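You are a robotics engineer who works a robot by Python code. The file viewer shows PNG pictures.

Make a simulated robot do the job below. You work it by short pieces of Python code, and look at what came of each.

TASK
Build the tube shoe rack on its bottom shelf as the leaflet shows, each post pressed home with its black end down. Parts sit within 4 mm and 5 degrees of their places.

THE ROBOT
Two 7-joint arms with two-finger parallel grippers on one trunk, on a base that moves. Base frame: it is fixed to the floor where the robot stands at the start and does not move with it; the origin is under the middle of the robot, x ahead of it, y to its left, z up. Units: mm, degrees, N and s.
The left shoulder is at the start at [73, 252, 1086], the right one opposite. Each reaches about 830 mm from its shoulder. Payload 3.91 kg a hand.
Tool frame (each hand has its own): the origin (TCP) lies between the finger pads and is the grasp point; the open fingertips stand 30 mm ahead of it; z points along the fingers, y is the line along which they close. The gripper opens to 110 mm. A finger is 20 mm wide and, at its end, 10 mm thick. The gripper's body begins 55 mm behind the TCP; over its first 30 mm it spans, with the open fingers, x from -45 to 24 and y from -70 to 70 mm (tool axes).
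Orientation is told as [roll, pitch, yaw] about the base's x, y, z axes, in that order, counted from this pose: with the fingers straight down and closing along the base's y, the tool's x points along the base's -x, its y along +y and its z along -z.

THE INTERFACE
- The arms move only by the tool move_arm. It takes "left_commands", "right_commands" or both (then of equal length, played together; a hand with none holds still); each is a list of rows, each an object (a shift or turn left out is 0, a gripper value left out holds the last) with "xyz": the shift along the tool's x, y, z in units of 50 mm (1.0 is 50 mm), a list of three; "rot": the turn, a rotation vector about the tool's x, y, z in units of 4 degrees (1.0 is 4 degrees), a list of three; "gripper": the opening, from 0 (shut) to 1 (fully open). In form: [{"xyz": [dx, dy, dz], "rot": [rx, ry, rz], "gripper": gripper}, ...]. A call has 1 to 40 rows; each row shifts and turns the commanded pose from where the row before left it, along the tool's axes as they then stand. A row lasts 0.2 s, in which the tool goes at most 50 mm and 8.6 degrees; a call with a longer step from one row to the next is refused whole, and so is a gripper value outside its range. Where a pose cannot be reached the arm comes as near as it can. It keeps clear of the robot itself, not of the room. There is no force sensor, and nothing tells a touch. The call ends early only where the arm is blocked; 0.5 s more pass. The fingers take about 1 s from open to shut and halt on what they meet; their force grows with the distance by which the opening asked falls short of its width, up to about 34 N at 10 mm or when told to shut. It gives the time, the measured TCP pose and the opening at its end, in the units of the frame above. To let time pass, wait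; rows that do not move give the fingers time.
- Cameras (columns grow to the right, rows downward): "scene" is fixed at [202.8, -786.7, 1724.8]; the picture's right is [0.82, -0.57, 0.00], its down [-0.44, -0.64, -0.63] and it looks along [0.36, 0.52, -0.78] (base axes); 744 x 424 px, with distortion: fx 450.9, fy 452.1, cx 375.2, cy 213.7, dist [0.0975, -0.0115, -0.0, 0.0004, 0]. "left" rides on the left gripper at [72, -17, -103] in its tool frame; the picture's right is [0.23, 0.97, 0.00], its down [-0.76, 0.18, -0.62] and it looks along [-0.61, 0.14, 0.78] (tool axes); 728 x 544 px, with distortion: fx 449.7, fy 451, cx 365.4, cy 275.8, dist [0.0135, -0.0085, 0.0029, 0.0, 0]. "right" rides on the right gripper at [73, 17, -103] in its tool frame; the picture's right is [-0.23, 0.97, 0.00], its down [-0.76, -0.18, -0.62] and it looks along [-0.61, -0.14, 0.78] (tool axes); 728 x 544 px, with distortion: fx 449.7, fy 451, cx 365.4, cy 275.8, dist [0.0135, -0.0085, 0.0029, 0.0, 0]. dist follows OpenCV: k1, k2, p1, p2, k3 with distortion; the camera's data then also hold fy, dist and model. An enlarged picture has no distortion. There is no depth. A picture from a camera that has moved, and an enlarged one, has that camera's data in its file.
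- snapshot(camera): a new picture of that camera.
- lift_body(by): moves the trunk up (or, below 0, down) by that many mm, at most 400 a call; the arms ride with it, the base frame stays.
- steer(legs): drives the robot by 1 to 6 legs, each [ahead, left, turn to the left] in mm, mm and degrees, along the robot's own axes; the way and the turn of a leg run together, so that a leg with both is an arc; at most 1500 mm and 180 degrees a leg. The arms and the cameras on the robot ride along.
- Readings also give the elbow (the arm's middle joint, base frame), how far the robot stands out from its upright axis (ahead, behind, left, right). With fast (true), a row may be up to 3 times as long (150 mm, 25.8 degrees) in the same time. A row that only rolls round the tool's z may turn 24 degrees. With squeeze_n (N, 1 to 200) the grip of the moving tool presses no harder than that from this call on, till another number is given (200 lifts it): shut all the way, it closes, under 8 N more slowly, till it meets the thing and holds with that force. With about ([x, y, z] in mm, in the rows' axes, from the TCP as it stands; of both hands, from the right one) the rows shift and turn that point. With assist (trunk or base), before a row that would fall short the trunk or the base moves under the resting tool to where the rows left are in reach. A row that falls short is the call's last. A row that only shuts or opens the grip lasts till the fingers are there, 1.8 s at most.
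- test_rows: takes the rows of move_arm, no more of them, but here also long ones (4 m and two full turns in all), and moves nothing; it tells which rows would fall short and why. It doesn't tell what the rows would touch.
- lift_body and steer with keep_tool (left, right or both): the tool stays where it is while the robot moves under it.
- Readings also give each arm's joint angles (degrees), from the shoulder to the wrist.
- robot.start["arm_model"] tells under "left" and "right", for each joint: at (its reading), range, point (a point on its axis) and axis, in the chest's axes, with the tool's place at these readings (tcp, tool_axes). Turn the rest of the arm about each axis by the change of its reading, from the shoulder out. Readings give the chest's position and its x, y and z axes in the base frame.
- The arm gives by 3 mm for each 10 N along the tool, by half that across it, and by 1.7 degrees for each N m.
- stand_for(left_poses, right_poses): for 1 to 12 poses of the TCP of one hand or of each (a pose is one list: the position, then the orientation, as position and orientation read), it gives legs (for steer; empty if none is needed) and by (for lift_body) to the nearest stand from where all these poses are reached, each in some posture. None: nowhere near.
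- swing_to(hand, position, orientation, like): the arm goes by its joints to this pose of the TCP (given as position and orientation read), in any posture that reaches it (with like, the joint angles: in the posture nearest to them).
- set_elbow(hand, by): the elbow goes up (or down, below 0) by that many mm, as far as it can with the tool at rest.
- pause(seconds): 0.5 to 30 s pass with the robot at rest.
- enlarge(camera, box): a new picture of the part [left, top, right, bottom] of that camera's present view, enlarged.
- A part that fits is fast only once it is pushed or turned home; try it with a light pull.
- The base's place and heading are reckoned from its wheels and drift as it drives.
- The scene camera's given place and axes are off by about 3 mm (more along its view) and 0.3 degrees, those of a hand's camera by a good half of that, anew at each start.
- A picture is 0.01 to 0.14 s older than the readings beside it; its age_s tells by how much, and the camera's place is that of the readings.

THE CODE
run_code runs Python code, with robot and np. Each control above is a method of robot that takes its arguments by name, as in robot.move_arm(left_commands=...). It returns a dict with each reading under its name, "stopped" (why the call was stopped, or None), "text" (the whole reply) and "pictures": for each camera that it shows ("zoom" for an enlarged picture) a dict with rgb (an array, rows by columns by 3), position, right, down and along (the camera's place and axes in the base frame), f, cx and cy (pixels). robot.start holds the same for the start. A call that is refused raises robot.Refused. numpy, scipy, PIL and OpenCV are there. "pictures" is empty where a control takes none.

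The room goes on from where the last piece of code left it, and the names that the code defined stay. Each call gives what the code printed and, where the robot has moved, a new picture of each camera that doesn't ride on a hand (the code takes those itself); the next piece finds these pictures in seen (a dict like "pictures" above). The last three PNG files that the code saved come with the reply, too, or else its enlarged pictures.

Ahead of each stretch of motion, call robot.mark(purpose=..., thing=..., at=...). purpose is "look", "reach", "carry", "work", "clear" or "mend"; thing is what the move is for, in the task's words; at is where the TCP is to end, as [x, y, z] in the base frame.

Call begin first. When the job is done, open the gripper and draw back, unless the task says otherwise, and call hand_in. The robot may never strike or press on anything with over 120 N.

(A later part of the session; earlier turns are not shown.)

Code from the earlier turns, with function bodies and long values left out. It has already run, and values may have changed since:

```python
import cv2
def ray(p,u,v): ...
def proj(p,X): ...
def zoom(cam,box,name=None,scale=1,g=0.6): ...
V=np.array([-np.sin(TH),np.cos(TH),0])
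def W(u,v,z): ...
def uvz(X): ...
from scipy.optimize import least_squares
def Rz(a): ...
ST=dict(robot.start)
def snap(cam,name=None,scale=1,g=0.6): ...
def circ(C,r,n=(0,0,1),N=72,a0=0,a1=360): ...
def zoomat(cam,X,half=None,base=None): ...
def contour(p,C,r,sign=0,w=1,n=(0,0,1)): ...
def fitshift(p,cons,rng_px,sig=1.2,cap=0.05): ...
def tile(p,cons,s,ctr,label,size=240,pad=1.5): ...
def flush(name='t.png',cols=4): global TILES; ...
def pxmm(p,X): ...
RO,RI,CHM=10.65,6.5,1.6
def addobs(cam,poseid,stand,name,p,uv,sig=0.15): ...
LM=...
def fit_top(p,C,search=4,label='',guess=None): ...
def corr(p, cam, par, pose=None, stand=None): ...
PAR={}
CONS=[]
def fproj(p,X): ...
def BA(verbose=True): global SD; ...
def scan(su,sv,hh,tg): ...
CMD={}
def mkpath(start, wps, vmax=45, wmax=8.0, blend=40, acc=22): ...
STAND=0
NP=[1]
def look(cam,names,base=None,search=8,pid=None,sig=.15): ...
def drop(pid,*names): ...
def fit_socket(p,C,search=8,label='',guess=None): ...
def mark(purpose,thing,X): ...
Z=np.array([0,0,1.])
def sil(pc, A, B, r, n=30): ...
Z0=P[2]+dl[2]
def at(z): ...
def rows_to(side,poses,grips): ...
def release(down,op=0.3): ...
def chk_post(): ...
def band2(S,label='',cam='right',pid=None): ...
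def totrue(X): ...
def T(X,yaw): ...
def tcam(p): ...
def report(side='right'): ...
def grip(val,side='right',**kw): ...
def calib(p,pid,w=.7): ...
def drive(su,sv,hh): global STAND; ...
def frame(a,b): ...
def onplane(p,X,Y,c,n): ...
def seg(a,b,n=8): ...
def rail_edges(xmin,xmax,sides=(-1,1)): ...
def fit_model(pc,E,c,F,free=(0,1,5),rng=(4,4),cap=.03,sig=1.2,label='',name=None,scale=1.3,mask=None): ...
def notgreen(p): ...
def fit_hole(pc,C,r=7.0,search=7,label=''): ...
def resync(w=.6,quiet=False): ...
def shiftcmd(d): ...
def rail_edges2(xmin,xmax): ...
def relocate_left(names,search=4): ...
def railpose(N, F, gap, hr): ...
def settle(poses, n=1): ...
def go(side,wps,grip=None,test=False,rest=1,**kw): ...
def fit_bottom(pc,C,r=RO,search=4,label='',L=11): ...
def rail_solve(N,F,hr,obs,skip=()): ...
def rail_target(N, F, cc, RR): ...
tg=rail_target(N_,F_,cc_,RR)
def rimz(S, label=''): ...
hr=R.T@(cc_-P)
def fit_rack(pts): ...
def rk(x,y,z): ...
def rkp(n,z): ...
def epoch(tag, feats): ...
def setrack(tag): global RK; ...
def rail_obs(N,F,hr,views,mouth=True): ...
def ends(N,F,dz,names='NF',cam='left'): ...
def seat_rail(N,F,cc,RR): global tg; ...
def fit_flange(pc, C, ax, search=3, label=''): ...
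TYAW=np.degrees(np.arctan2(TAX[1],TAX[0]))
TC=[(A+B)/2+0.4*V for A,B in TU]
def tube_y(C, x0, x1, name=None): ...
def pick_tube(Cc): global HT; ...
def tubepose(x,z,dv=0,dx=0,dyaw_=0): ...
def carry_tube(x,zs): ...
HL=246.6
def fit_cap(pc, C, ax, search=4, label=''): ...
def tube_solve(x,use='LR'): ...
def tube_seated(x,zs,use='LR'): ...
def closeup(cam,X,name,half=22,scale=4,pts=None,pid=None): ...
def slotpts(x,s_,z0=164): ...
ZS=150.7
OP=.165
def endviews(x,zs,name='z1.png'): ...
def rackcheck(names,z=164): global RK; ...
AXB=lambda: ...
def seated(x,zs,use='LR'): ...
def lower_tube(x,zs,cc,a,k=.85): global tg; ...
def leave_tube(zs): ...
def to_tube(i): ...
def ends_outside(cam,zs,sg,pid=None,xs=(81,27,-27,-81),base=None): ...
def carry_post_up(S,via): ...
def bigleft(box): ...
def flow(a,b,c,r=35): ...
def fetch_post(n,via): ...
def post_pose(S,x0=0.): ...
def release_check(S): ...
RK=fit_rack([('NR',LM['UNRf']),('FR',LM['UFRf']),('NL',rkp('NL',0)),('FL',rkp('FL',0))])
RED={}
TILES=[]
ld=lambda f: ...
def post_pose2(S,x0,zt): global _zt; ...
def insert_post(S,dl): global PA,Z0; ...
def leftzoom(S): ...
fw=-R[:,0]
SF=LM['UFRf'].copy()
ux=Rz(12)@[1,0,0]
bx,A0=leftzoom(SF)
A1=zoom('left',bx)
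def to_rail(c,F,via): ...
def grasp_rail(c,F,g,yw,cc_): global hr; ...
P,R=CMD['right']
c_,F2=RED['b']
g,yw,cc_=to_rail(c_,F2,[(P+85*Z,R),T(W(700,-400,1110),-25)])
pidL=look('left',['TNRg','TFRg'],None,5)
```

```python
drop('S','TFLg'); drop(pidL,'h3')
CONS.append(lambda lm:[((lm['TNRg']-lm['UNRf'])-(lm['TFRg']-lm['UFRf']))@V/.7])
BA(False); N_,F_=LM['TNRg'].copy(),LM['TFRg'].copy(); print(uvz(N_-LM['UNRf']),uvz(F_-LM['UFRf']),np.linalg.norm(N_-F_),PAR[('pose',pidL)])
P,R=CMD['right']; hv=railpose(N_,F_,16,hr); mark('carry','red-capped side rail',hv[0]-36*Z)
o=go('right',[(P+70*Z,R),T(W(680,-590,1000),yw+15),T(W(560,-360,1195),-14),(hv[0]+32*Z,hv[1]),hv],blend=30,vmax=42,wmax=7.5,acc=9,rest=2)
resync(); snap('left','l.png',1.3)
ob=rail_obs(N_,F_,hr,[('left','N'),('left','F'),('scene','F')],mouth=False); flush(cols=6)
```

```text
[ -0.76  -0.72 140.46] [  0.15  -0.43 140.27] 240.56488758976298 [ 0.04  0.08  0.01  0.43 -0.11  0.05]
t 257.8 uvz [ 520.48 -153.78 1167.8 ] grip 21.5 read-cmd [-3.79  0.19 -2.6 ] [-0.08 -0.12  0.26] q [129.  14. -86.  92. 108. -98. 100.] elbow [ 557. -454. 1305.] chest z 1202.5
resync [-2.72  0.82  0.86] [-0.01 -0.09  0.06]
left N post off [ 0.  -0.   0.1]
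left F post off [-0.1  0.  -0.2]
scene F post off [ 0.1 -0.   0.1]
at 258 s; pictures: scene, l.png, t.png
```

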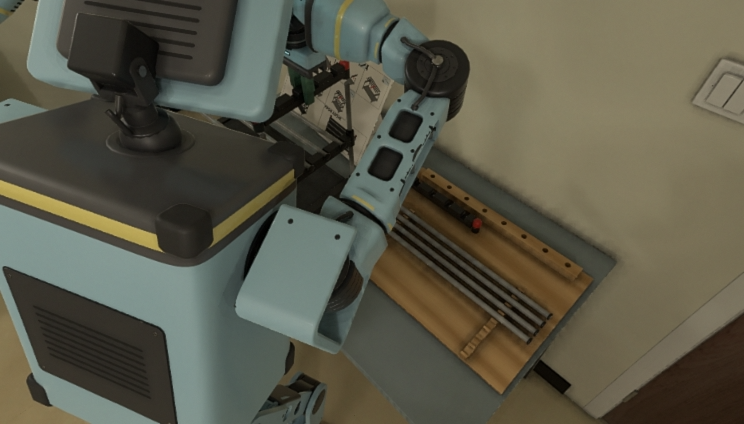

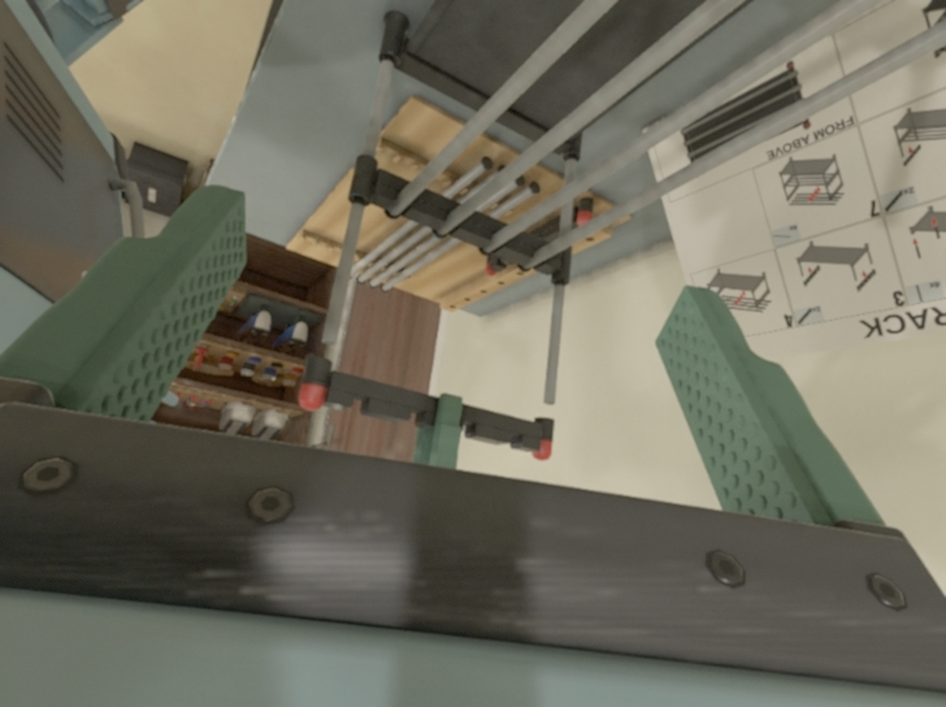

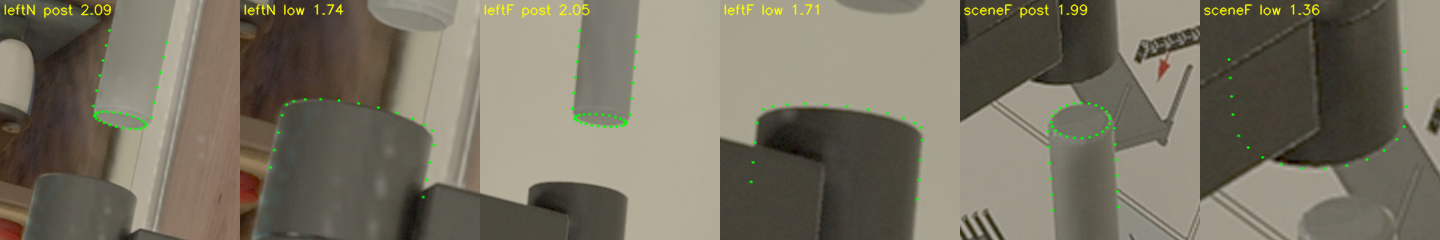

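```python
cc_,RR=rail_solve(N_,F_,hr,ob)
```

```text
rail vs expected [-0.53 -1.61 -0.72 -0.05 -0.01  0.09] sd [0.24 0.46 0.2  0.24 0.1  0.2 ] res [ 0.8  0.3  0.   0.9 -0.7  0.9]
near end - post [-3.21 -0.98 16.01] far end - post [-3.79 -0.45 16.28]
at 258 s; pictures: none, as the robot has not moved
```

```python
def close_in(N,F,cc,RR,views):
    global tg
    tg=rail_target(N,F,cc,RR); mark('work','red-capped side rail',tg(-20)[0])
    rows_to('right',[tg(g_) for g_ in(13,10,8,8)],None); report(); resync(quiet=True)
    ob=rail_obs(N,F,hr,views,mouth=False); return rail_solve(N,F,hr,ob)
def seat_rail2(N,F,cc,RR):
    global tg
    tg=rail_target(N,F,cc,RR)
    rows_to('right',[tg(g_) for g_ in(4,0,-4,-8,-8)],None); report(); e_=ends(N,F,-8)
    if min(e_)<4: print('NOT ENTERED'); return False
    rows_to('right',[tg(g_) for g_ in(-15,-21,-26,-29)],None); report(); e_=ends(N,F,-20); return min(e_)>18
cc_,RR=close_in(N_,F_,cc_,RR,[('left','N'),('left','F'),('scene','F')])
if max(np.linalg.norm((cc_+RR@[s_*120,0,44]-X)[:2]) for s_,X in((1,N_),(-1,F_)))<3: print(seat_rail2(N_,F_,cc_,RR))
flush(cols=5)
```

```text
t 258.8 uvz [ 521.28 -152.28 1160.51] grip 21.5 read-cmd [-1.01 -0.15 -3.41] [-0.13 -0.13  0.35] q [128.  14. -86.  92. 108. -97. 100.] elbow [ 559. -451. 1300.] chest z 1202.5
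left N post off [-0.1 -0.1  0.1]
left F post off [0.1 0.1 0. ]
scene F post off [0.5 0.7 1.1]
rail vs expected [-0.56 -0.26 -0.02  0.03 -0.18  0.49] sd [0.24 0.46 0.2  0.24 0.1  0.2 ] res [ 1.5  0.5  0.1  2.1 -1.3  2.7]
near end - post [-0.23 -0.96  7.49] far end - post [-0.88  1.14  8.73]
t 260.0 uvz [ 521.05 -153.63 1143.82] grip 21.5 read-cmd [ 0.08  1.62 -3.42] [-0.21  0.49  0.35] q [126.  14. -87.  92. 107. -96. 100.] elbow [ 561. -457. 1291.] chest z 1202.5
N rail mouth below post top 7.5 side err 0.6
F rail mouth below post top 9.9 side err 0.3
t 261.2 uvz [ 521.05 -153.63 1122.82] grip 21.5 read-cmd [-0.92  0.32  5.88] [ 0.42 -0.1   0.14] q [127.  14. -89.  94. 107. -94. 101.] elbow [ 562. -454. 1286.] chest z 1199.1
N rail mouth below post top 22.3 side err 0.4
F rail mouth below post top 21.5 side err 0.6
True
at 261 s; pictures: scene, t.png
```

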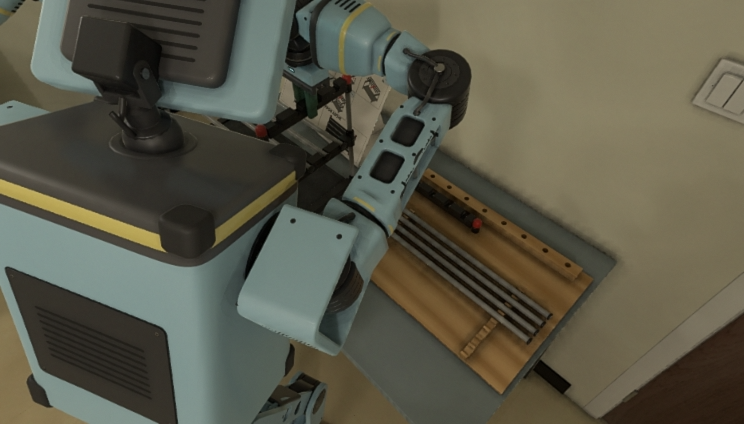

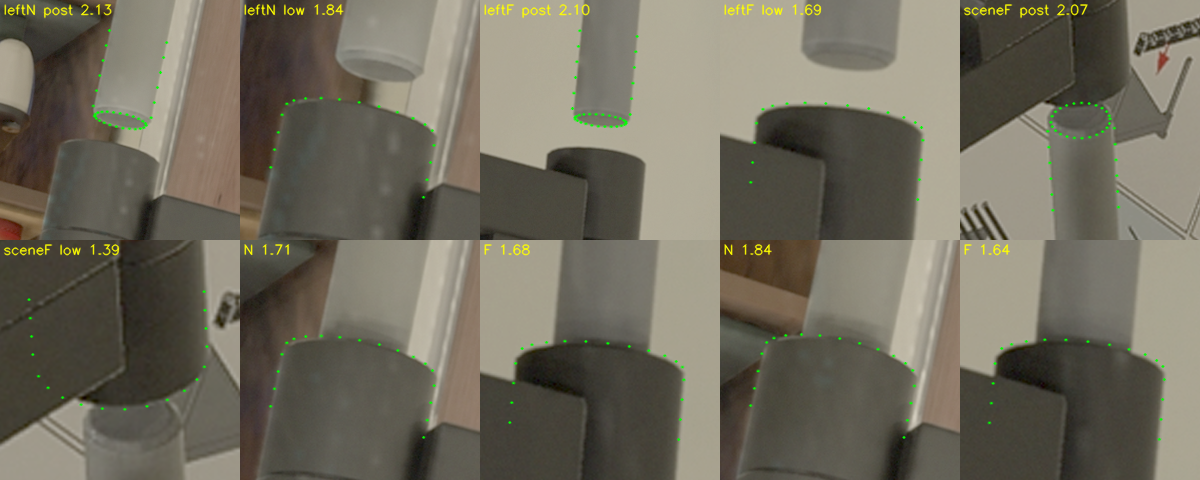

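```python
mark('clear','red-capped side rail',tg(45)[0])
rows_to('right',[tg(-24),tg(-20.5),tg(-20.5)],[0,0,.3]); P,R=CMD['right']; c_,F2=RED['a']
g,yw,cc_=to_rail(c_,F2,[(P+65*Z,R),T(W(680,-360,1150),-55)])
grasp_rail(c_,F2,g,yw,cc_)
scan(200,-60,22,[('railL2',(503,316,1205),2),('seat',(503,316,1125),2)])
scan(160,-290,8,[('t4',(587,-509,807),90),('t7',(668,-509,807),90),('up',(587,-490,1205),90),('mid2',(560,-200,1205),90),('tpf2',(594,83,1200),92),('tpn2',(432,78,1200),92),('seatf',(594,83,1140),92),('seatn',(432,78,1140),92)])
```

```text
t 267.2 uvz [ 758.45 -373.73  862.5 ] grip 33.5 read-cmd [ 0.24  1.62 -4.2 ] [0.   0.   0.16] q [ 104.   38. -106.   72.   91.  -70.  146.] elbow [ 578. -590. 1157.] chest z 1201.7
resync [ 1.87  1.59 -0.96] [-0.16 -0.04  0.07]
 fit [ 1.64 -2.04  0.06] score 0.89
t 268.6 uvz [ 758.45 -373.73  807.5 ] grip 33.5 read-cmd [-1.67 -0.27 -3.4 ] [-0.1  -0.02  0.16] q [  98.   36. -106.   66.   90.  -65.  144.] elbow [ 571. -582. 1126.] chest z 1201.7
resync [-0.4   0.33 -0.02] [-0.19 -0.    0.04]
 fit [-1.47 -1.18 -0.04] score 0.83
rail centre in tool [-1.81  1.57 -5.01]
t 269.3 uvz [ 759.63 -373.41  807.48] grip 21.5 read-cmd [-1.27  0.39 -2.48] [0.16 0.31 0.14] q [  98.   36. -105.   65.   90.  -65.  143.] elbow [ 576. -576. 1123.] chest z 1201.7
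resync [0.88 0.41 0.05] [0.29 0.27 0.18]
 fit [ 1.31 -2.09  0.27] score 0.6
rail centre in tool [ 0.58  0.03 -4.96] [ 1. -0.  0.]
stand 200 -60 22 centre [ 61.07 155.66   0.  ]
railL2  rf [470. -17.] q3 -130.0 -70.0 elz 1446 1270 mid [ 143.   12. -100.   82.  122.  -92.   88.] [ 476.   10. 1367.]
seat    rf [470. -17.] q3 -130.0 -70.0 elz 1418 1209 mid [ 134.   14. -100.   89.  113.  -87.   93.] [ 501.    7. 1321.]
stand 160 -290 8 centre [ 77.37 -47.14   0.  ]
t4      rf [ 440. -528.] q3 -145.0 -40.0 elz 1201 1068 mid [ 80.  72. -85.  83.  83. -65. -70.] [ 317. -578. 1129.]
t7      rf [ 521. -540.] q3 -145.0 -40.0 elz 1184 1043 mid [ 85.  58. -85.  59.  87. -69. -81.] [ 381. -526. 1108.]
up      rf [ 443. -509.] q3 -130.0 -115.0 elz 1308 1286 mid [ 156.   69. -115.   85.  104. -109.  -67.] [ 310. -573. 1286.]
mid2    rf [ 457. -219.] q3 -130.0 -85.0 elz 1414 1296 mid [ 144.   43. -100.  100.  116.  -99.  -25.] [ 409. -462. 1335.]
tpf2    rf [530.  57.] q3 -130.0 -70.0 elz 1383 1276 mid [ 138.   -7. -100.   50.  119.  -97.  -27.] [ 441. -180. 1336.]
tpn2    rf [369.  75.] q3 -115.0 -70.0 elz 1452 1282 mid [138.   1. -85.  89. 117. -95.   6.] [ 450. -227. 1347.]
seatf   rf [530.  57.] q3 -130.0 -70.0 elz 1369 1232 mid [ 132.   -4. -100.   58.  114.  -92.  -23.] [ 458. -193. 1308.]
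seatn   rf [369.  75.] q3 -115.0 -70.0 elz 1428 1225 mid [129.   2. -85.  95. 109. -94.  10.] [ 470. -227. 1300.]
at 269 s; pictures: scene, z1.png, z2.png
```

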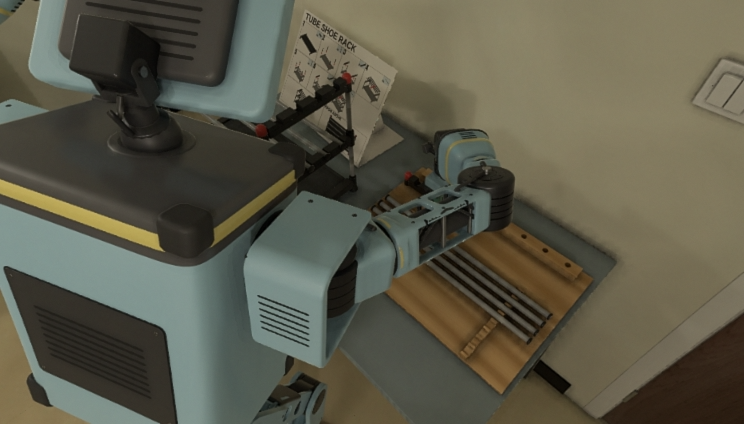

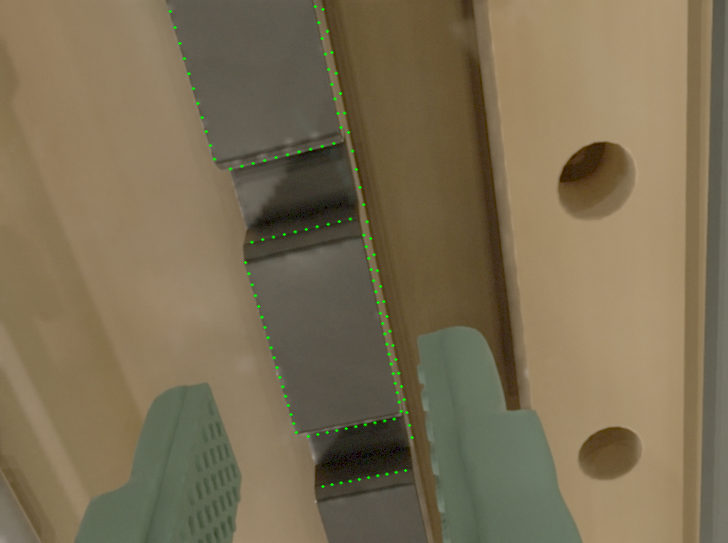

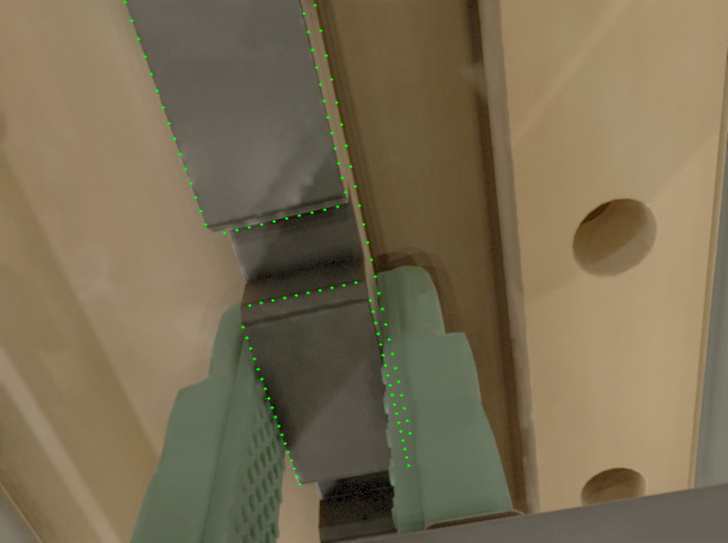

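```python
P,R=CMD['right']; mark('carry','red-capped side rail',rk(0,235,323))
o=go('right',[(P+80*Z,R),T(W(725,-385,1120),yw+22),T(W(650,-340,1212),yw+52),T(W(550,-154,1212),12)],blend=40,vmax=42,wmax=7.5,acc=14,rest=0)
print('elbow',uvz(totrue(ST['right_elbow'])))
if ST['right_elbow'][2]>1275:
    o=drive(200,-60,22)
    R15=snap('right','r.png');L15=snap('left','l.png',1.3)
```

```text
t 273.7 uvz [ 550. -154. 1212.] grip 21.5 read-cmd [-0.06  1.25 -1.1 ] [-0.1  -0.02 -0.41] q [ 132.   12.  -85.   81.  110. -102.   93.] elbow [ 551. -448. 1325.] chest z 1203.4
elbow [ 547.14 -450.51 1325.1 ]
want [ 33.15 164.11] 32.40519306109859 got [ 36.7 164.   32.2] stopped None
t 278.0 uvz [ 506.56  306.35 1212.  ] grip 21.5 read-cmd [ 1.52  4.51 -0.6 ] [-0.2  -0.04 -0.11] q [ 132.   12.  -85.   81.  110. -102.   93.] elbow [ 504.   13. 1322.] chest z 1203.8
at 278 s; pictures: scene, r.png, l.png
```

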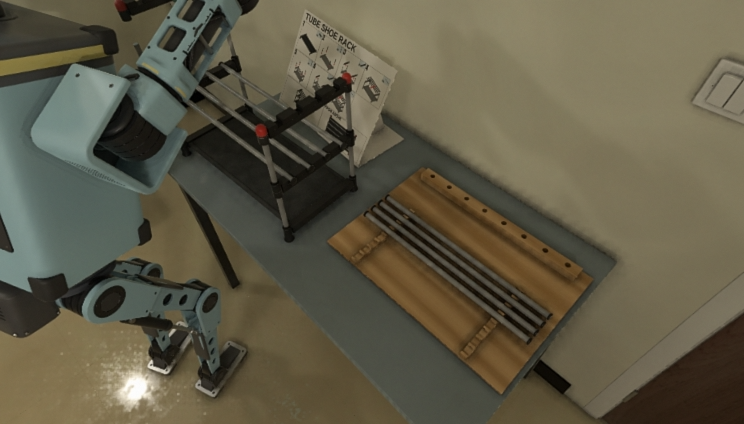

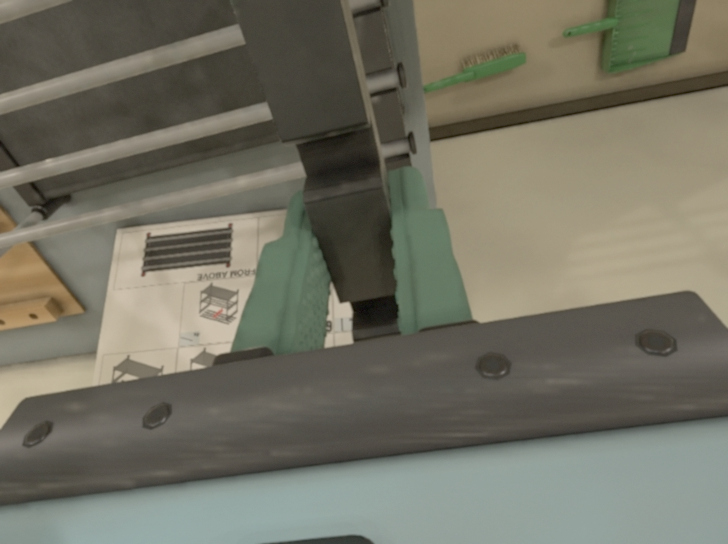

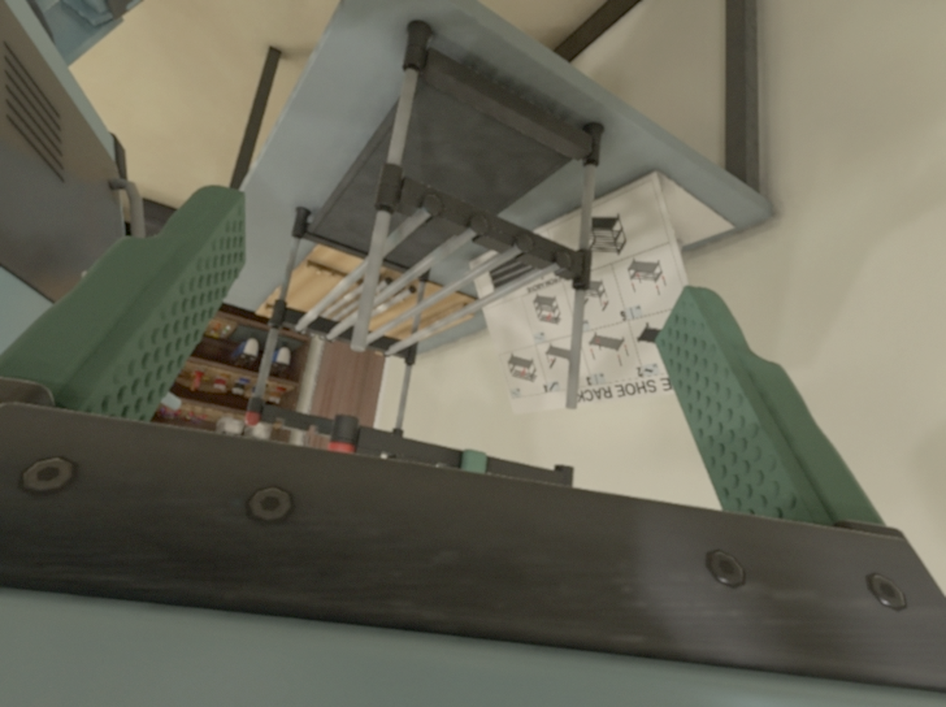

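```python
def fit_occ(pc,S,search=5,label=''):
    w=pc['position']-S; w[2]=0; w/=np.linalg.norm(w); m=circ(S,1)[1]@w>-.35; cons=[]
    for r,sg,wt in((RO,0,.7),(8.1,1,1.)):
        uv,nn,_,_=contour(pc,S,r); cons.append((uv[m],nn[m],sg,wt))
    cons+=[(uv,nn,0,.3) for uv,nn in sil(pc,S+9*Z,S+25*Z,6.15,12)]
    s,q=fitshift(pc,cons,search*pxmm(pc,S)); c0=proj(pc,S)[0]; tile(pc,cons,s,c0+s,f'{label} {q:.2f}',pad=1.15); return c0+s
def look(cam,names,base=None,search=8,pid=None,sig=.15):
    base=base or snap(cam)
    if pid is None: NP[0]+=1; pid=f'{cam[0].upper()}{NP[0]}' if cam!='scene' else 'S'
    bc=corr(base,cam,PAR,pid,STAND)
    for n in names:
        X=LM[n]; u,v=proj(bc,X)[0]
        if not(5<u<base['rgb'].shape[1]-5 and 5<v<base['rgb'].shape[0]-5): print(n,'out of view'); continue
        p=zoomat(cam,X,base=bc); pc=corr(p,cam,PAR,pid,STAND)
        f={'p':fit_top,'T':fit_top,'O':fit_occ,'h':lambda a,b,c,d:fit_hole(a,b,7.0,c,d)}.get(n[0],fit_socket)
        addobs(cam,pid,STAND,n,p,f(pc,X,search,pid+n),(.25 if n[0]=='O' else sig)*max(1,2.5/pxmm(pc,X)))
    return pid
epoch('h',{'ONR0h':('NR',0),'OFR0h':('FR',0),'ONL0h':('NL',0),'OFL0h':('FL',0),'ONR1h':('NR',164),'OFR1h':('FR',164),'ONL1h':('NL',164),'OFL1h':('FL',164)})
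LM['TNLh']=rkp('NL',304.3);LM['TFLh']=rkp('FL',304.3)
look('scene',['ONR0h','OFR0h','ONR1h','OFR1h','OFL0h','OFL1h','ONL0h','TNLh'],None,4)
pidL=look('left',['ONL0h','OFL0h','ONR0h','ONL1h','OFL1h','TNLh','TFLh'],L15,9); flush(cols=5)
```

```text
at 278 s; pictures: t.png
```

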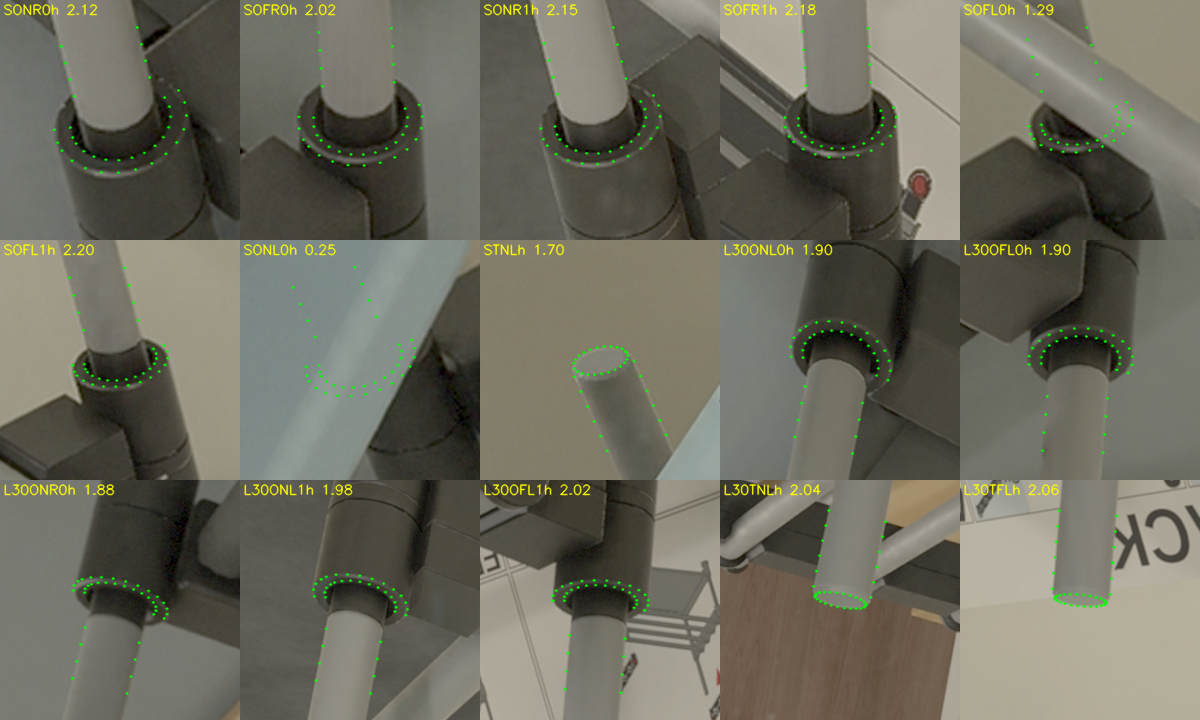

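```python
drop('S','OFL0h','ONL0h')
CONS.append(lambda lm:[((lm['TNLh']-lm['ONL1h'])-(lm['TFLh']-lm['OFL1h']))@V/.6,(lm['TNLh'][2]-lm['ONL1h'][2]-140.4)/.4,(lm['TFLh'][2]-lm['OFL1h'][2]-140.4)/.4,(np.linalg.norm(lm['TNLh']-lm['TFLh'])-240)/.6])
BA(False); setrack('h'); N_,F_=LM['TNLh'].copy(),LM['TFLh'].copy(); print(uvz(N_-LM['ONL1h']),uvz(F_-LM['OFL1h']),np.linalg.norm(N_-F_),PAR[('stand',STAND)]); resync()
hv=railpose(N_,F_,16,hr)
o=go('right',[(hv[0]+20*Z,hv[1]),hv],vmax=15,acc=8,blend=15); resync()
ob=rail_obs(N_,F_,hr,[('left','N'),('left','F'),('scene','N')],mouth=False); flush(cols=6); cc_,RR=rail_solve(N_,F_,hr,ob)
```

```text
rack [490.9  169.49  12.04] [('ONR0h', array([0.2, 0.1, 0.2])), ('OFR0h', array([-0.1, -0.2, -0.2])), ('ONL0h', array([-0.2, -0.3,  0.2])), ('OFL0h', array([0.2, 0.1, 0.2])), ('ONR1h', array([0.1, 0.1, 0.1])), ('OFR1h', array([-0.2, -0.2, -0.3])), ('ONL1h', array([-0.1,  0. , -0.2])), ('OFL1h', array([0.1, 0.3, 0.1]))]
[ -0.1   -0.18 140.49] [ -0.08   0.03 140.46] 240.31119326416396 [-0.56 -2.61 -0.25]
resync [1.35 3.88 0.63] [-0.11 -0.02 -0.2 ]
t 279.5 uvz [ 505.58  315.73 1169.68] grip 21.5 read-cmd [-0.54 -1.51 -1.68] [-0.08 -0.12 -0.  ] q [128.  13. -87.  85. 107. -99.  94.] elbow [ 510.   15. 1304.] chest z 1204.1
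resync [ 0.38 -1.22  0.18] [-0.03 -0.13 -0.06]
left N post off [0.3 0.1 0.3]
left F post off [0.1 0.  0.3]
scene N post off [0.1 0.4 0.8]
rail vs expected [ 0.23 -0.74  0.28  0.03 -0.26  0.17] sd [0.22 0.31 0.16 0.24 0.09 0.13] res [ 0.7  0.6 -0.1 -0.3 -0.5  0.5]
near end - post [ 0.9 -2.3 15.9] far end - post [ 0.56 -1.75 17.03]
at 280 s; pictures: scene, t.png
```

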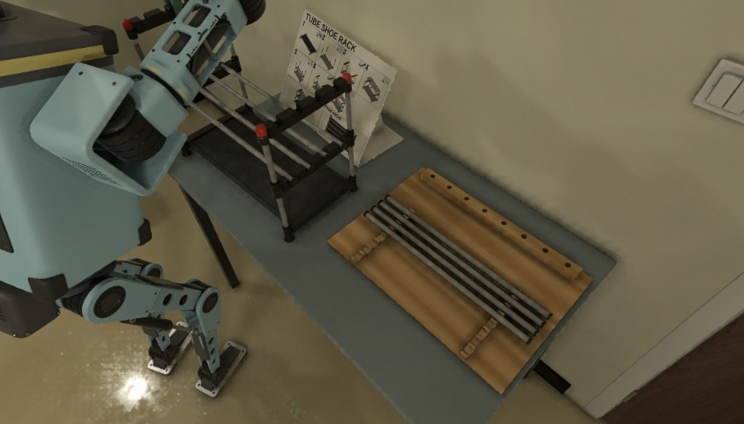

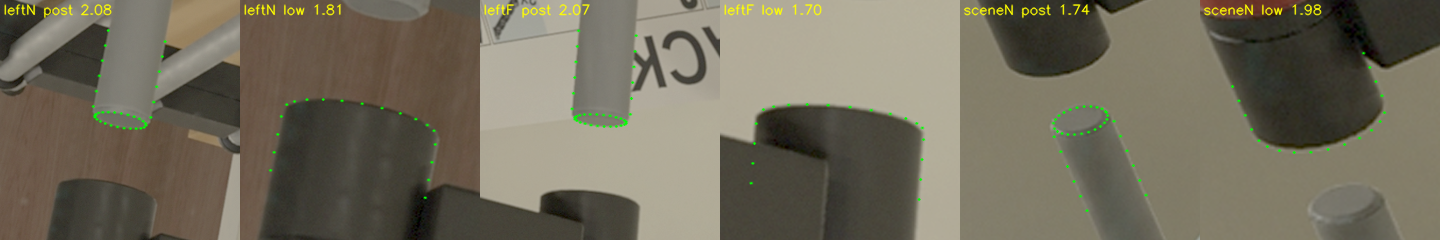

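```python
def seat_rail3(N,F,cc,RR):
    global tg
    tg=rail_target(N,F,cc,RR); mark('work','red-capped side rail',tg(-20)[0])
    rows_to('right',[tg(g_) for g_ in(12,7,3,-1,-5,-8,-8)],None); report(); e_=ends(N,F,-8)
    if min(e_)<4: print('NOT ENTERED'); return False
    rows_to('right',[tg(g_) for g_ in(-15,-21,-26,-29)],None); report(); e_=ends(N,F,-20); return min(e_)>18
print(seat_rail3(N_,F_,cc_,RR)); flush()
```

```text
t 281.0 uvz [ 505.46  316.5  1145.4 ] grip 21.5 read-cmd [-1.08 -1.34 -2.3 ] [0.36 0.12 0.16] q [126.  13. -87.  87. 106. -96.  95.] elbow [ 514.   18. 1288.] chest z 1204.1
N rail mouth below post top 7.9 side err 0.6
F rail mouth below post top 8.8 side err 0.4
t 282.3 uvz [ 505.46  316.5  1124.4 ] grip 21.5 read-cmd [-0.07  0.05  6.3 ] [0.65 0.18 0.06] q [126.  14. -89.  88. 105. -95.  95.] elbow [ 517.   16. 1284.] chest z 1202.3
N rail mouth below post top 21.6 side err 0.1
F rail mouth below post top 21.6 side err 0.8
True
at 282 s; pictures: scene, t.png
```

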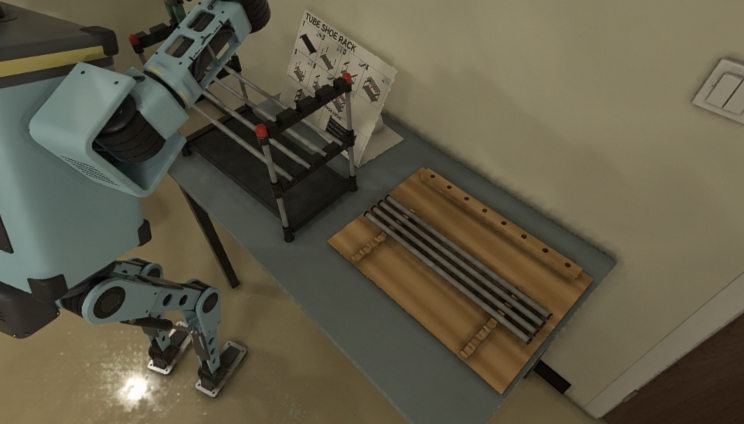

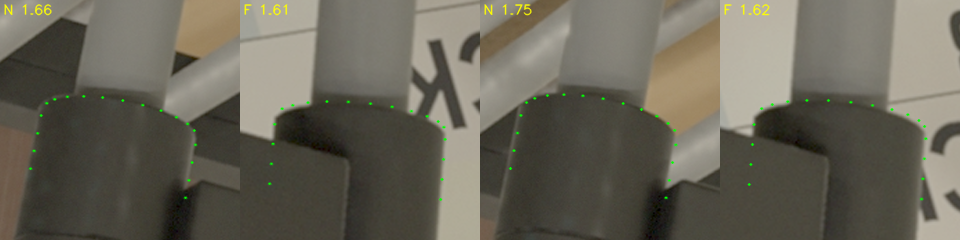

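```python
mark('clear','red-capped side rail',tg(45)[0])
rows_to('right',[tg(-24),tg(-20.5),tg(-20.5)],[0,0,.3]); P,R=CMD['right']; mark('reach','tube',TC[4]+20*Z)
o=go('right',[(P+62*Z,R),T(W(515,250,1205),35)],grip=[.3]*4+[OP]*36,blend=20,rest=0,acc=16)
if ST['right_elbow'][2]>1285:
    o=drive(160,-290,11)
    R16=snap('right','r.png');L16=snap('left','l.png',1.3)
```

```text
t 285.1 uvz [ 515.  250. 1205.] grip 18.0 read-cmd [ 1.19 -0.25 -2.6 ] [-0.01  0.36 -0.05] q [ 131.   23.  -85.   93.  111. -102.   70.] elbow [ 514.  -41. 1320.] chest z 1205.8
want [ 73.14 -37.14] 21.35171548995526 got [ 77.2 -45.4  21.2] stopped None
t 287.8 uvz [ 527.64  -50.63 1205.  ] grip 18.0 read-cmd [ 0.96  3.62 -1.9 ] [0.01 0.22 0.05] q [ 131.   23.  -85.   93.  111. -102.   70.] elbow [ 470. -334. 1318.] chest z 1206.2
at 288 s; pictures: scene, r.png, l.png
```

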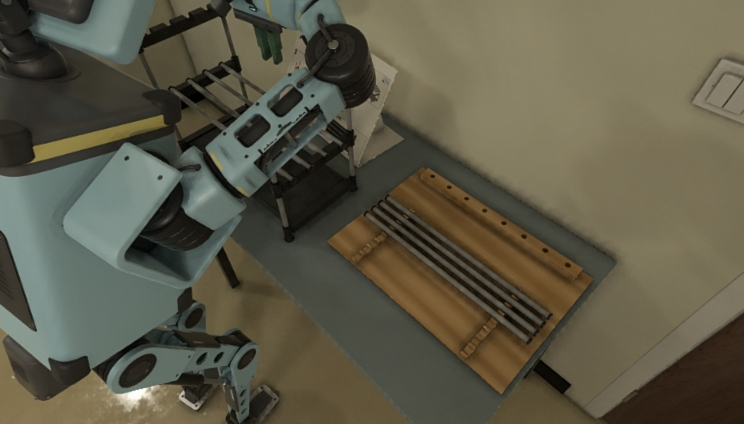

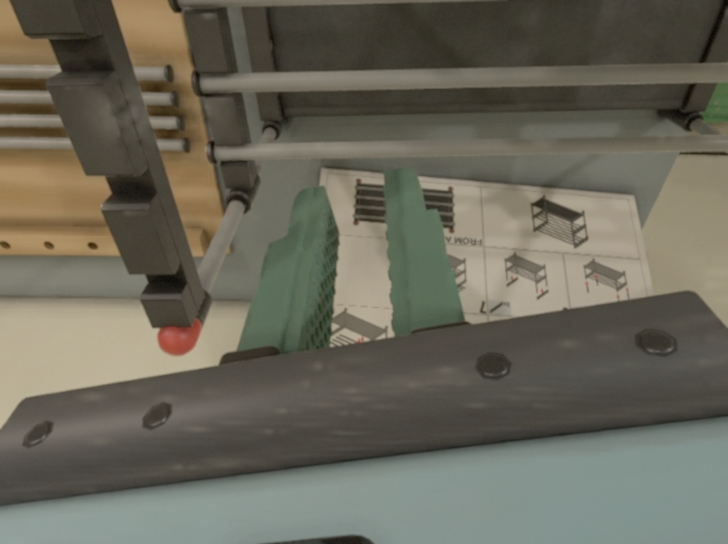

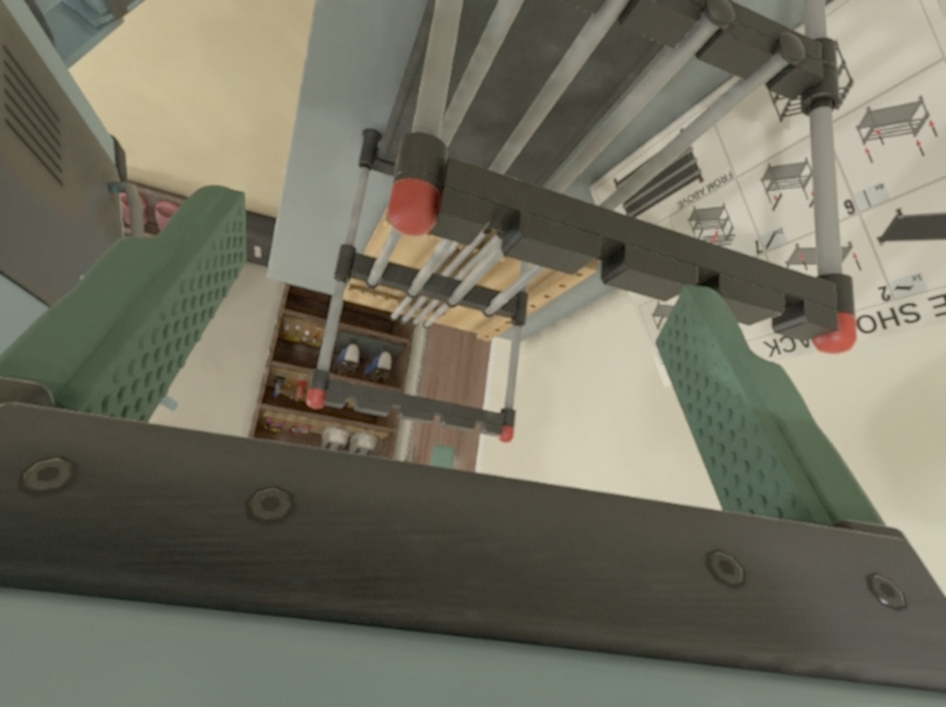

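```python
epoch('i',{'ONR0i':('NR',0),'OFR0i':('FR',0),'OFL0i':('FL',0),'ONR1i':('NR',164),'OFR1i':('FR',164),'ONL1i':('NL',164),'OFL1i':('FL',164)})
look('scene',['ONR0i','OFR0i','ONR1i','OFR1i','OFL1i','ONL1i'],None,4)
pidL=look('left',['ONR0i','ONR1i','OFR1i','OFL1i'],L16,9); pidR=look('right',['OFR1i','h1','h2','h3'],R16,8); flush(cols=5)
```

```text
at 288 s; pictures: t.png
```

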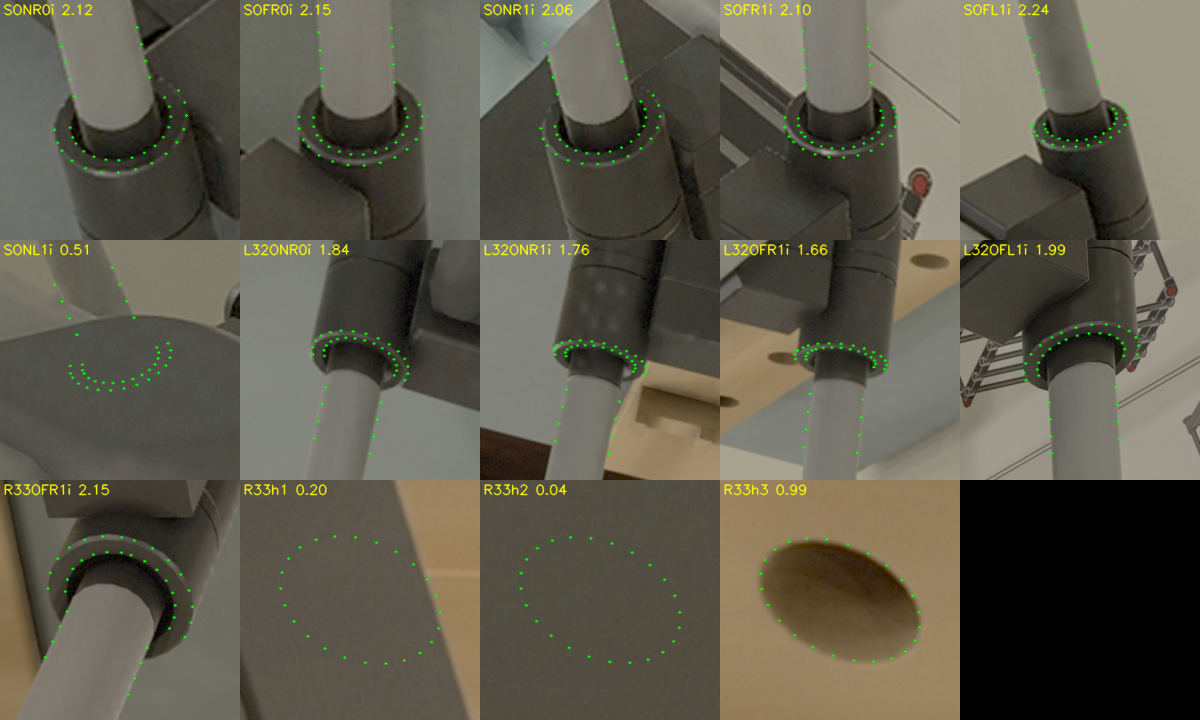

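```python
drop('S','ONL1i'); drop(pidR,'h1','h2'); BA(False); setrack('i'); calib(R16,pidR); print(PAR[('stand',STAND)]); ax=Rz(RK[2])@[0,1,0]
Fr=Rz(RK[2]).T
pc=corr(zoom('right',[0,0,330,330]),'right',PAR,pidR,STAND); E=rail_edges(-20,110,sides=(-1,1))
_=fit_model(pc,E,rk(0,-235,328),Fr,name='z1.png',scale=1,label='top right rail')
for n in('NL','FL','NR','FR'):
    C=rkp(n,284); pc=corr(zoomat('left',C+8*Z,base=corr(L16,'left',PAR,pidL,STAND),half=90 if n[1]=='L' else None),'left',PAR,pidL,STAND); ub,q=fit_bottom(pc,C,search=4,label=n); rs=[ray(pc,*ub)]
    o_,d_=rs[0]; print(n,'at nominal height',np.round(Fr@(o_+d_*(C[2]-o_[2])/d_[2]-C),1),'at nominal v',np.round(Fr@(o_+d_*((C-o_)@ax)/(d_@ax)-C),1))
flush()
ZS2=ZS+164
def wp_to_tube(i,P,R,first=False):
    g=TC[i]+20*Z; zc=1192; u0=uvz(P)[0]; u1=uvz(g)[0]
    return ([] if first else [(np.r_[P[:2],zc+5],R),T(W(max(u0,520),-130,zc),TYAW)])+[T(W(u1-10,-400,zc),TYAW),T(g+110*Z,TYAW),T(g+32*Z,TYAW)]
P,R=CMD['right']; go('right',wp_to_tube(4,P,R,True),blend=40,acc=8,rest=2,test=True)
```

```text
rack [491.06 169.91  11.97] [('ONR0i', array([ 0.4,  0.1, -0.1])), ('OFR0i', array([-0. , -0.1, -0.1])), ('ONR1i', array([-0. ,  0.3, -0.1])), ('OFR1i', array([-0.2, -0.4, -0.2])), ('OFL1i', array([-0.2,  0.1,  0.2]))]
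calib shift [-1.74  4.3   0.08] [ 0.03  0.05 -0.17]
[-2.72 -1.15 -0.31]
top right rail fit [-0.55 -0.    0.27] score 0.78
NL at nominal height [-0.1  0.2  0. ] at nominal v [-0.  -0.  -0.1]
FL at nominal height [-0.1  0.5  0. ] at nominal v [ 0.4  0.  -0.3]
NR at nominal height [ 0.1 -0.9  0. ] at nominal v [0.  0.  0.2]
FR at nominal height [ 0.1 -1.5  0. ] at nominal v [-0.5  0.   0.3]
26 every row is in reach
at 288 s; pictures: scene, z1.png, t.png
```

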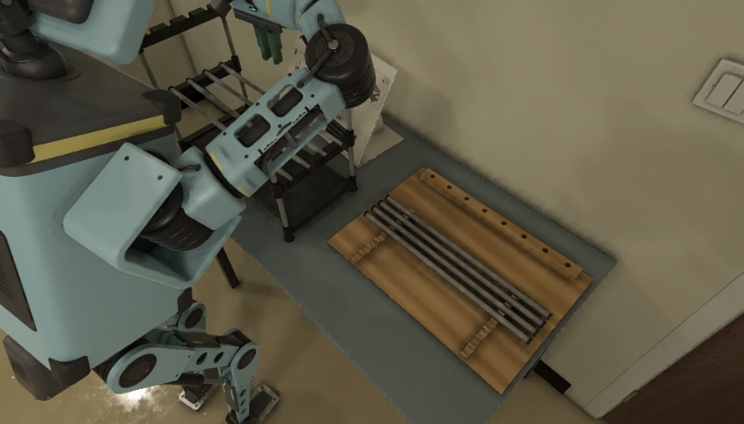

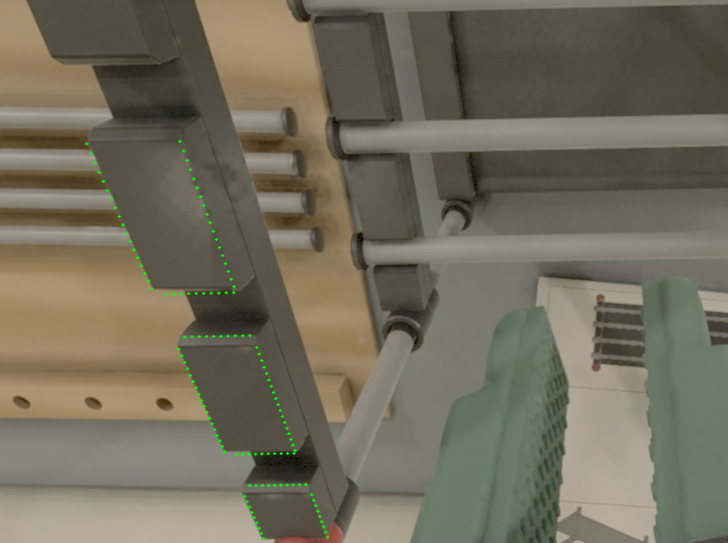

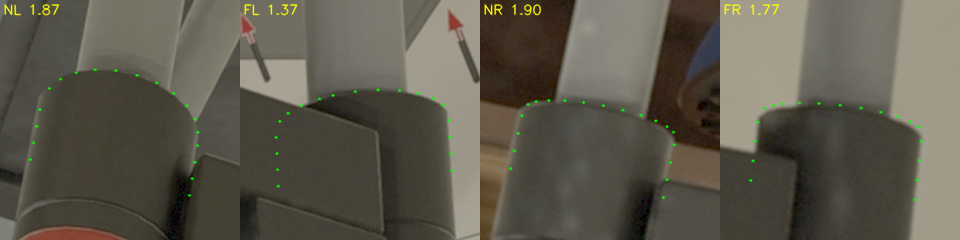

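```python
def to_tube2(i,first=False):
    P,R=CMD['right']; mark('reach','tube',TC[i]+20*Z)
    go('right',wp_to_tube(i,P,R,first),blend=30,acc=8,rest=2); P0_=CMD['right'][0].copy(); resync(); Cc=tube_y(TC[i],-5,55)
    if np.linalg.norm((CMD['right'][0]-P0_)[:2])>3.2:
        # the arm may not have settled: come a little lower and look again
        CMD['right']=((CMD['right'][0]+P0_)/2,CMD['right'][1]); go('right',[T(Cc+(20+21)*Z,TYAW)],vmax=6,acc=6,rest=1); resync(); Cc=tube_y(TC[i],0,55)
    return Cc
def carry_tube2(x,test=False):
    P,R=CMD['right']; hv=tubepose(x,ZS2+22); zc=hv[0][2]+18; u0=uvz(P)[0]; u1=uvz(hv[0])[0]; um=min(max(u1,520),590)
    wp=[(P+50*Z,R),T(W(.5*(u0+um),-455,zc+4),TYAW),T(W(um,-150,zc),RK[2]+90),(np.r_[hv[0][:2],zc],hv[1]),hv]
    if not test: mark('carry','tube',tubepose(x,ZS2)[0])
    pz=mkpath(CMD['right'],wp,blend=25,acc=10)
    clr=min([uvz(p_)[2]-HT[2]-9-1131 for p_,_ in pz if uvz(p_)[1]+252>-185][:8]); print('clearance over the right rail',round(clr))
    assert clr>15
    go('right',wp,blend=25,acc=10,rest=2,test=test)
    if not test: resync()
Cc=to_tube2(4,True)
if pick_tube(Cc):
    carry_tube2(81); snap('left','l.png',1.3); cc_,ax_=tube_solve(81); flush()
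```

```text
t 293.0 uvz [ 586.85 -509.23  838.6 ] grip 18.0 read-cmd [-0.78 -0.8  -3.  ] [0.18 0.13 0.28] q [  96.   75. -104.   86.   88.  -63.  -68.] elbow [ 326. -582. 1168.] chest z 1208.3
resync [-2.42 -0.1  -0.81] [0.14 0.2  0.12]
tube off 2.7 score 1.83 centre in tool [-0.01  0.19 51.19]
t 294.3 uvz [ 584.15 -509.22  806.6 ] grip 18.0 read-cmd [ 1.69  0.96 -0.5 ] [0.18 0.13 0.28] q [  92.   73. -104.   82.   89.  -59.  -69.] elbow [ 336. -576. 1156.] chest z 1208.3
tube off -0.25 score 1.95 centre in tool [-0.72  0.94 20.81]
t 295.2 uvz [ 585.36 -509.98  807.41] grip 11.1 read-cmd [ 0.26  1.3  -1.11] [0.08 0.06 0.16] q [  92.   73. -104.   82.   89.  -59.  -69.] elbow [ 336. -576. 1156.] chest z 1208.3
tube in tool [-0.81  0.   20.86]
clearance over the right rail 25
t 300.9 uvz [ 594.23   82.99 1167.77] grip 11.0 read-cmd [ 1.69  2.18 -5.97] [-0.15 -0.24 -0.18] q [ 129.   -4.  -90.   53.  106. -100.  -23.] elbow [ 463. -182. 1294.] chest z 1196.7
resync [ 2.65  2.14 -2.52] [-0.05 -0.11 -0.37]
vs expected [ 0.05 -1.66 -1.27  0.18  0.01] res [ 0.1 -0.2 -0.3 -0.4] | left [  2.63 247.   332.75] right [   2.28 -246.2   333.06] centre [  2.45   0.4  332.91]
at 301 s; pictures: scene, l.png, t.png
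```

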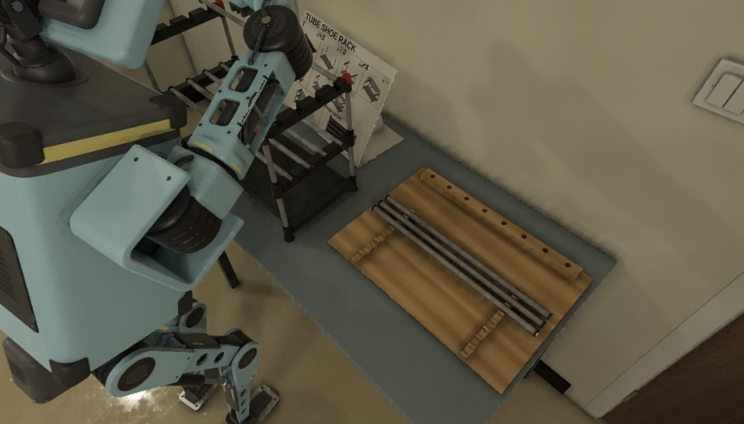

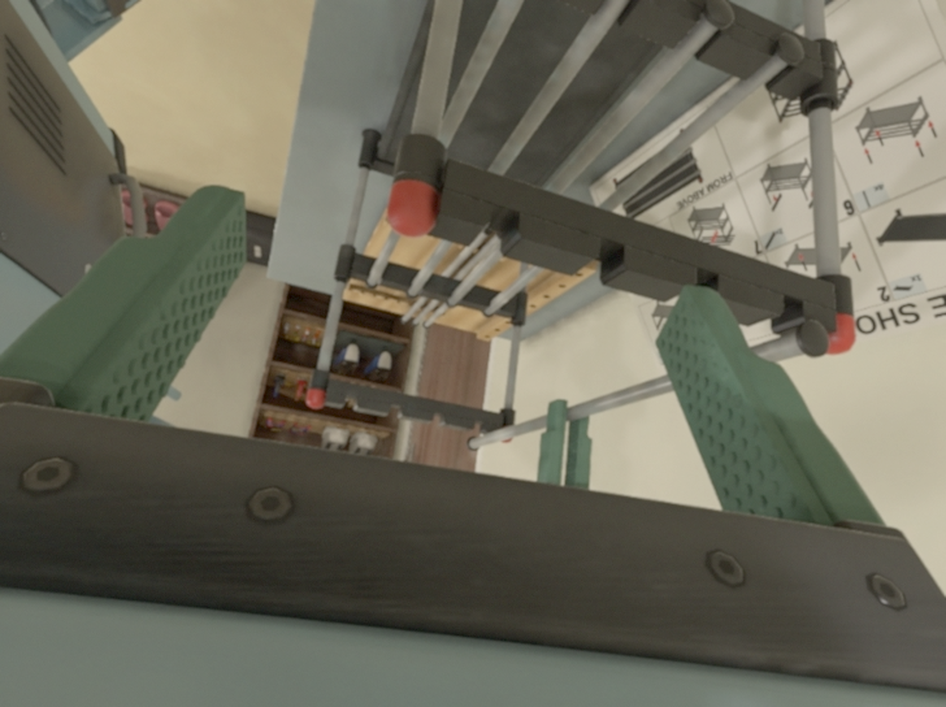

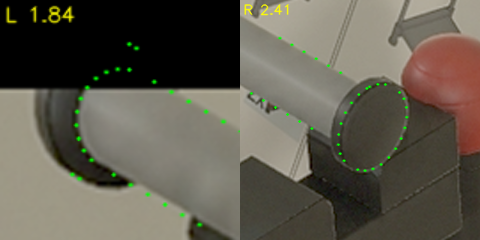

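```python
def tube_solve2(x,use=('sL','sR','lL','lR')):
    P,R=CMD['right']; c=P+R@HT; a0=-R[:,0]; obs=[]; bs=corr(snap('scene'),'scene',PAR); bl=corr(snap('left'),'left',PAR,pidL,STAND)
    def big(): TILES[-1]=cv2.resize(TILES[-1],(240,240))
    def lcam(C,ref,half):
        Cr=rkp(ref,284); pc=corr(zoomat('left',Cr+8*Z,base=bl,half=half),'left',PAR,pidL,STAND); ub,q=fit_bottom(pc,Cr,search=4); TILES.pop()
        o_,d_=ray(pc,*ub); e_=Cr-o_; sh=e_-d_*(e_@d_); pc=corr(zoomat('left',C,base=bl,half=half),'left',PAR,pidL,STAND); pc['position']=pc['position']+sh; print('left cam shift',np.round(sh,1),round(q,2)); return pc
    CL,CR=c+HL*a0,c-HL*a0
    if 'sL' in use: pc=corr(zoomat('scene',CL,base=bs),'scene',PAR); obs.append((pc,fit_flange(pc,CL,a0,4,'sL'),1,.4)); big()
    if 'sR' in use: pc=corr(zoomat('scene',CR,base=bs),'scene',PAR); obs.append((pc,fit_cap(pc,CR,-a0,4,'sR')[0],-1,.5))
    if 'lL' in use: pc=lcam(CL,'NL',90); obs.append((pc,fit_cap(pc,CL,a0,4,'lL')[0],1,.6))
    if 'lR' in use: pc=lcam(CR,'NR',None); obs.append((pc,fit_flange(pc,CR,-a0,4,'lR'),-1,.5)); big()
    def pose(v): a=a0+np.radians(v[3])*np.cross(Z,a0)+np.radians(v[4])*Z; return c+v[:3],a/np.linalg.norm(a)
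    def res(v):
        cc,a=pose(v); r=list(v/[1.5,1.5,1.2,.3,.3])
        for pc,uv,sg,sig in obs: X=cc+sg*HL*a; r+=list((fproj(pc,X)-uv)/pxmm(pc,X)/sig)
        return r
    s=least_squares(res,np.zeros(5),loss='soft_l1',f_scale=2); cc,a=pose(s.x); loc=lambda X:Rz(-RK[2])@(X-rk(x,0,0))
    print('vs expected',s.x,'res',np.round(s.fun[5:],1),'| left',loc(cc+HL*a),'right',loc(cc-HL*a),'centre',loc(cc)); return cc,a
cc_,ax_=tube_solve2(81,('sR','lL','lR')); flush()
```

```text
left cam shift [-0.3  0.3 -0.5] 1.89
left cam shift [ 0.6  0.4 -1.2] 1.89
vs expected [ 2.25 -1.27 -1.7  -0.39 -0.28] res [-0.6 -1.4 -0.8  0.6  0.1 -1.1] | left [  7.32 246.91 331.1 ] right [   2.05 -246.26  333.86] centre [  4.69   0.33 332.48]
at 301 s; pictures: t.png
```

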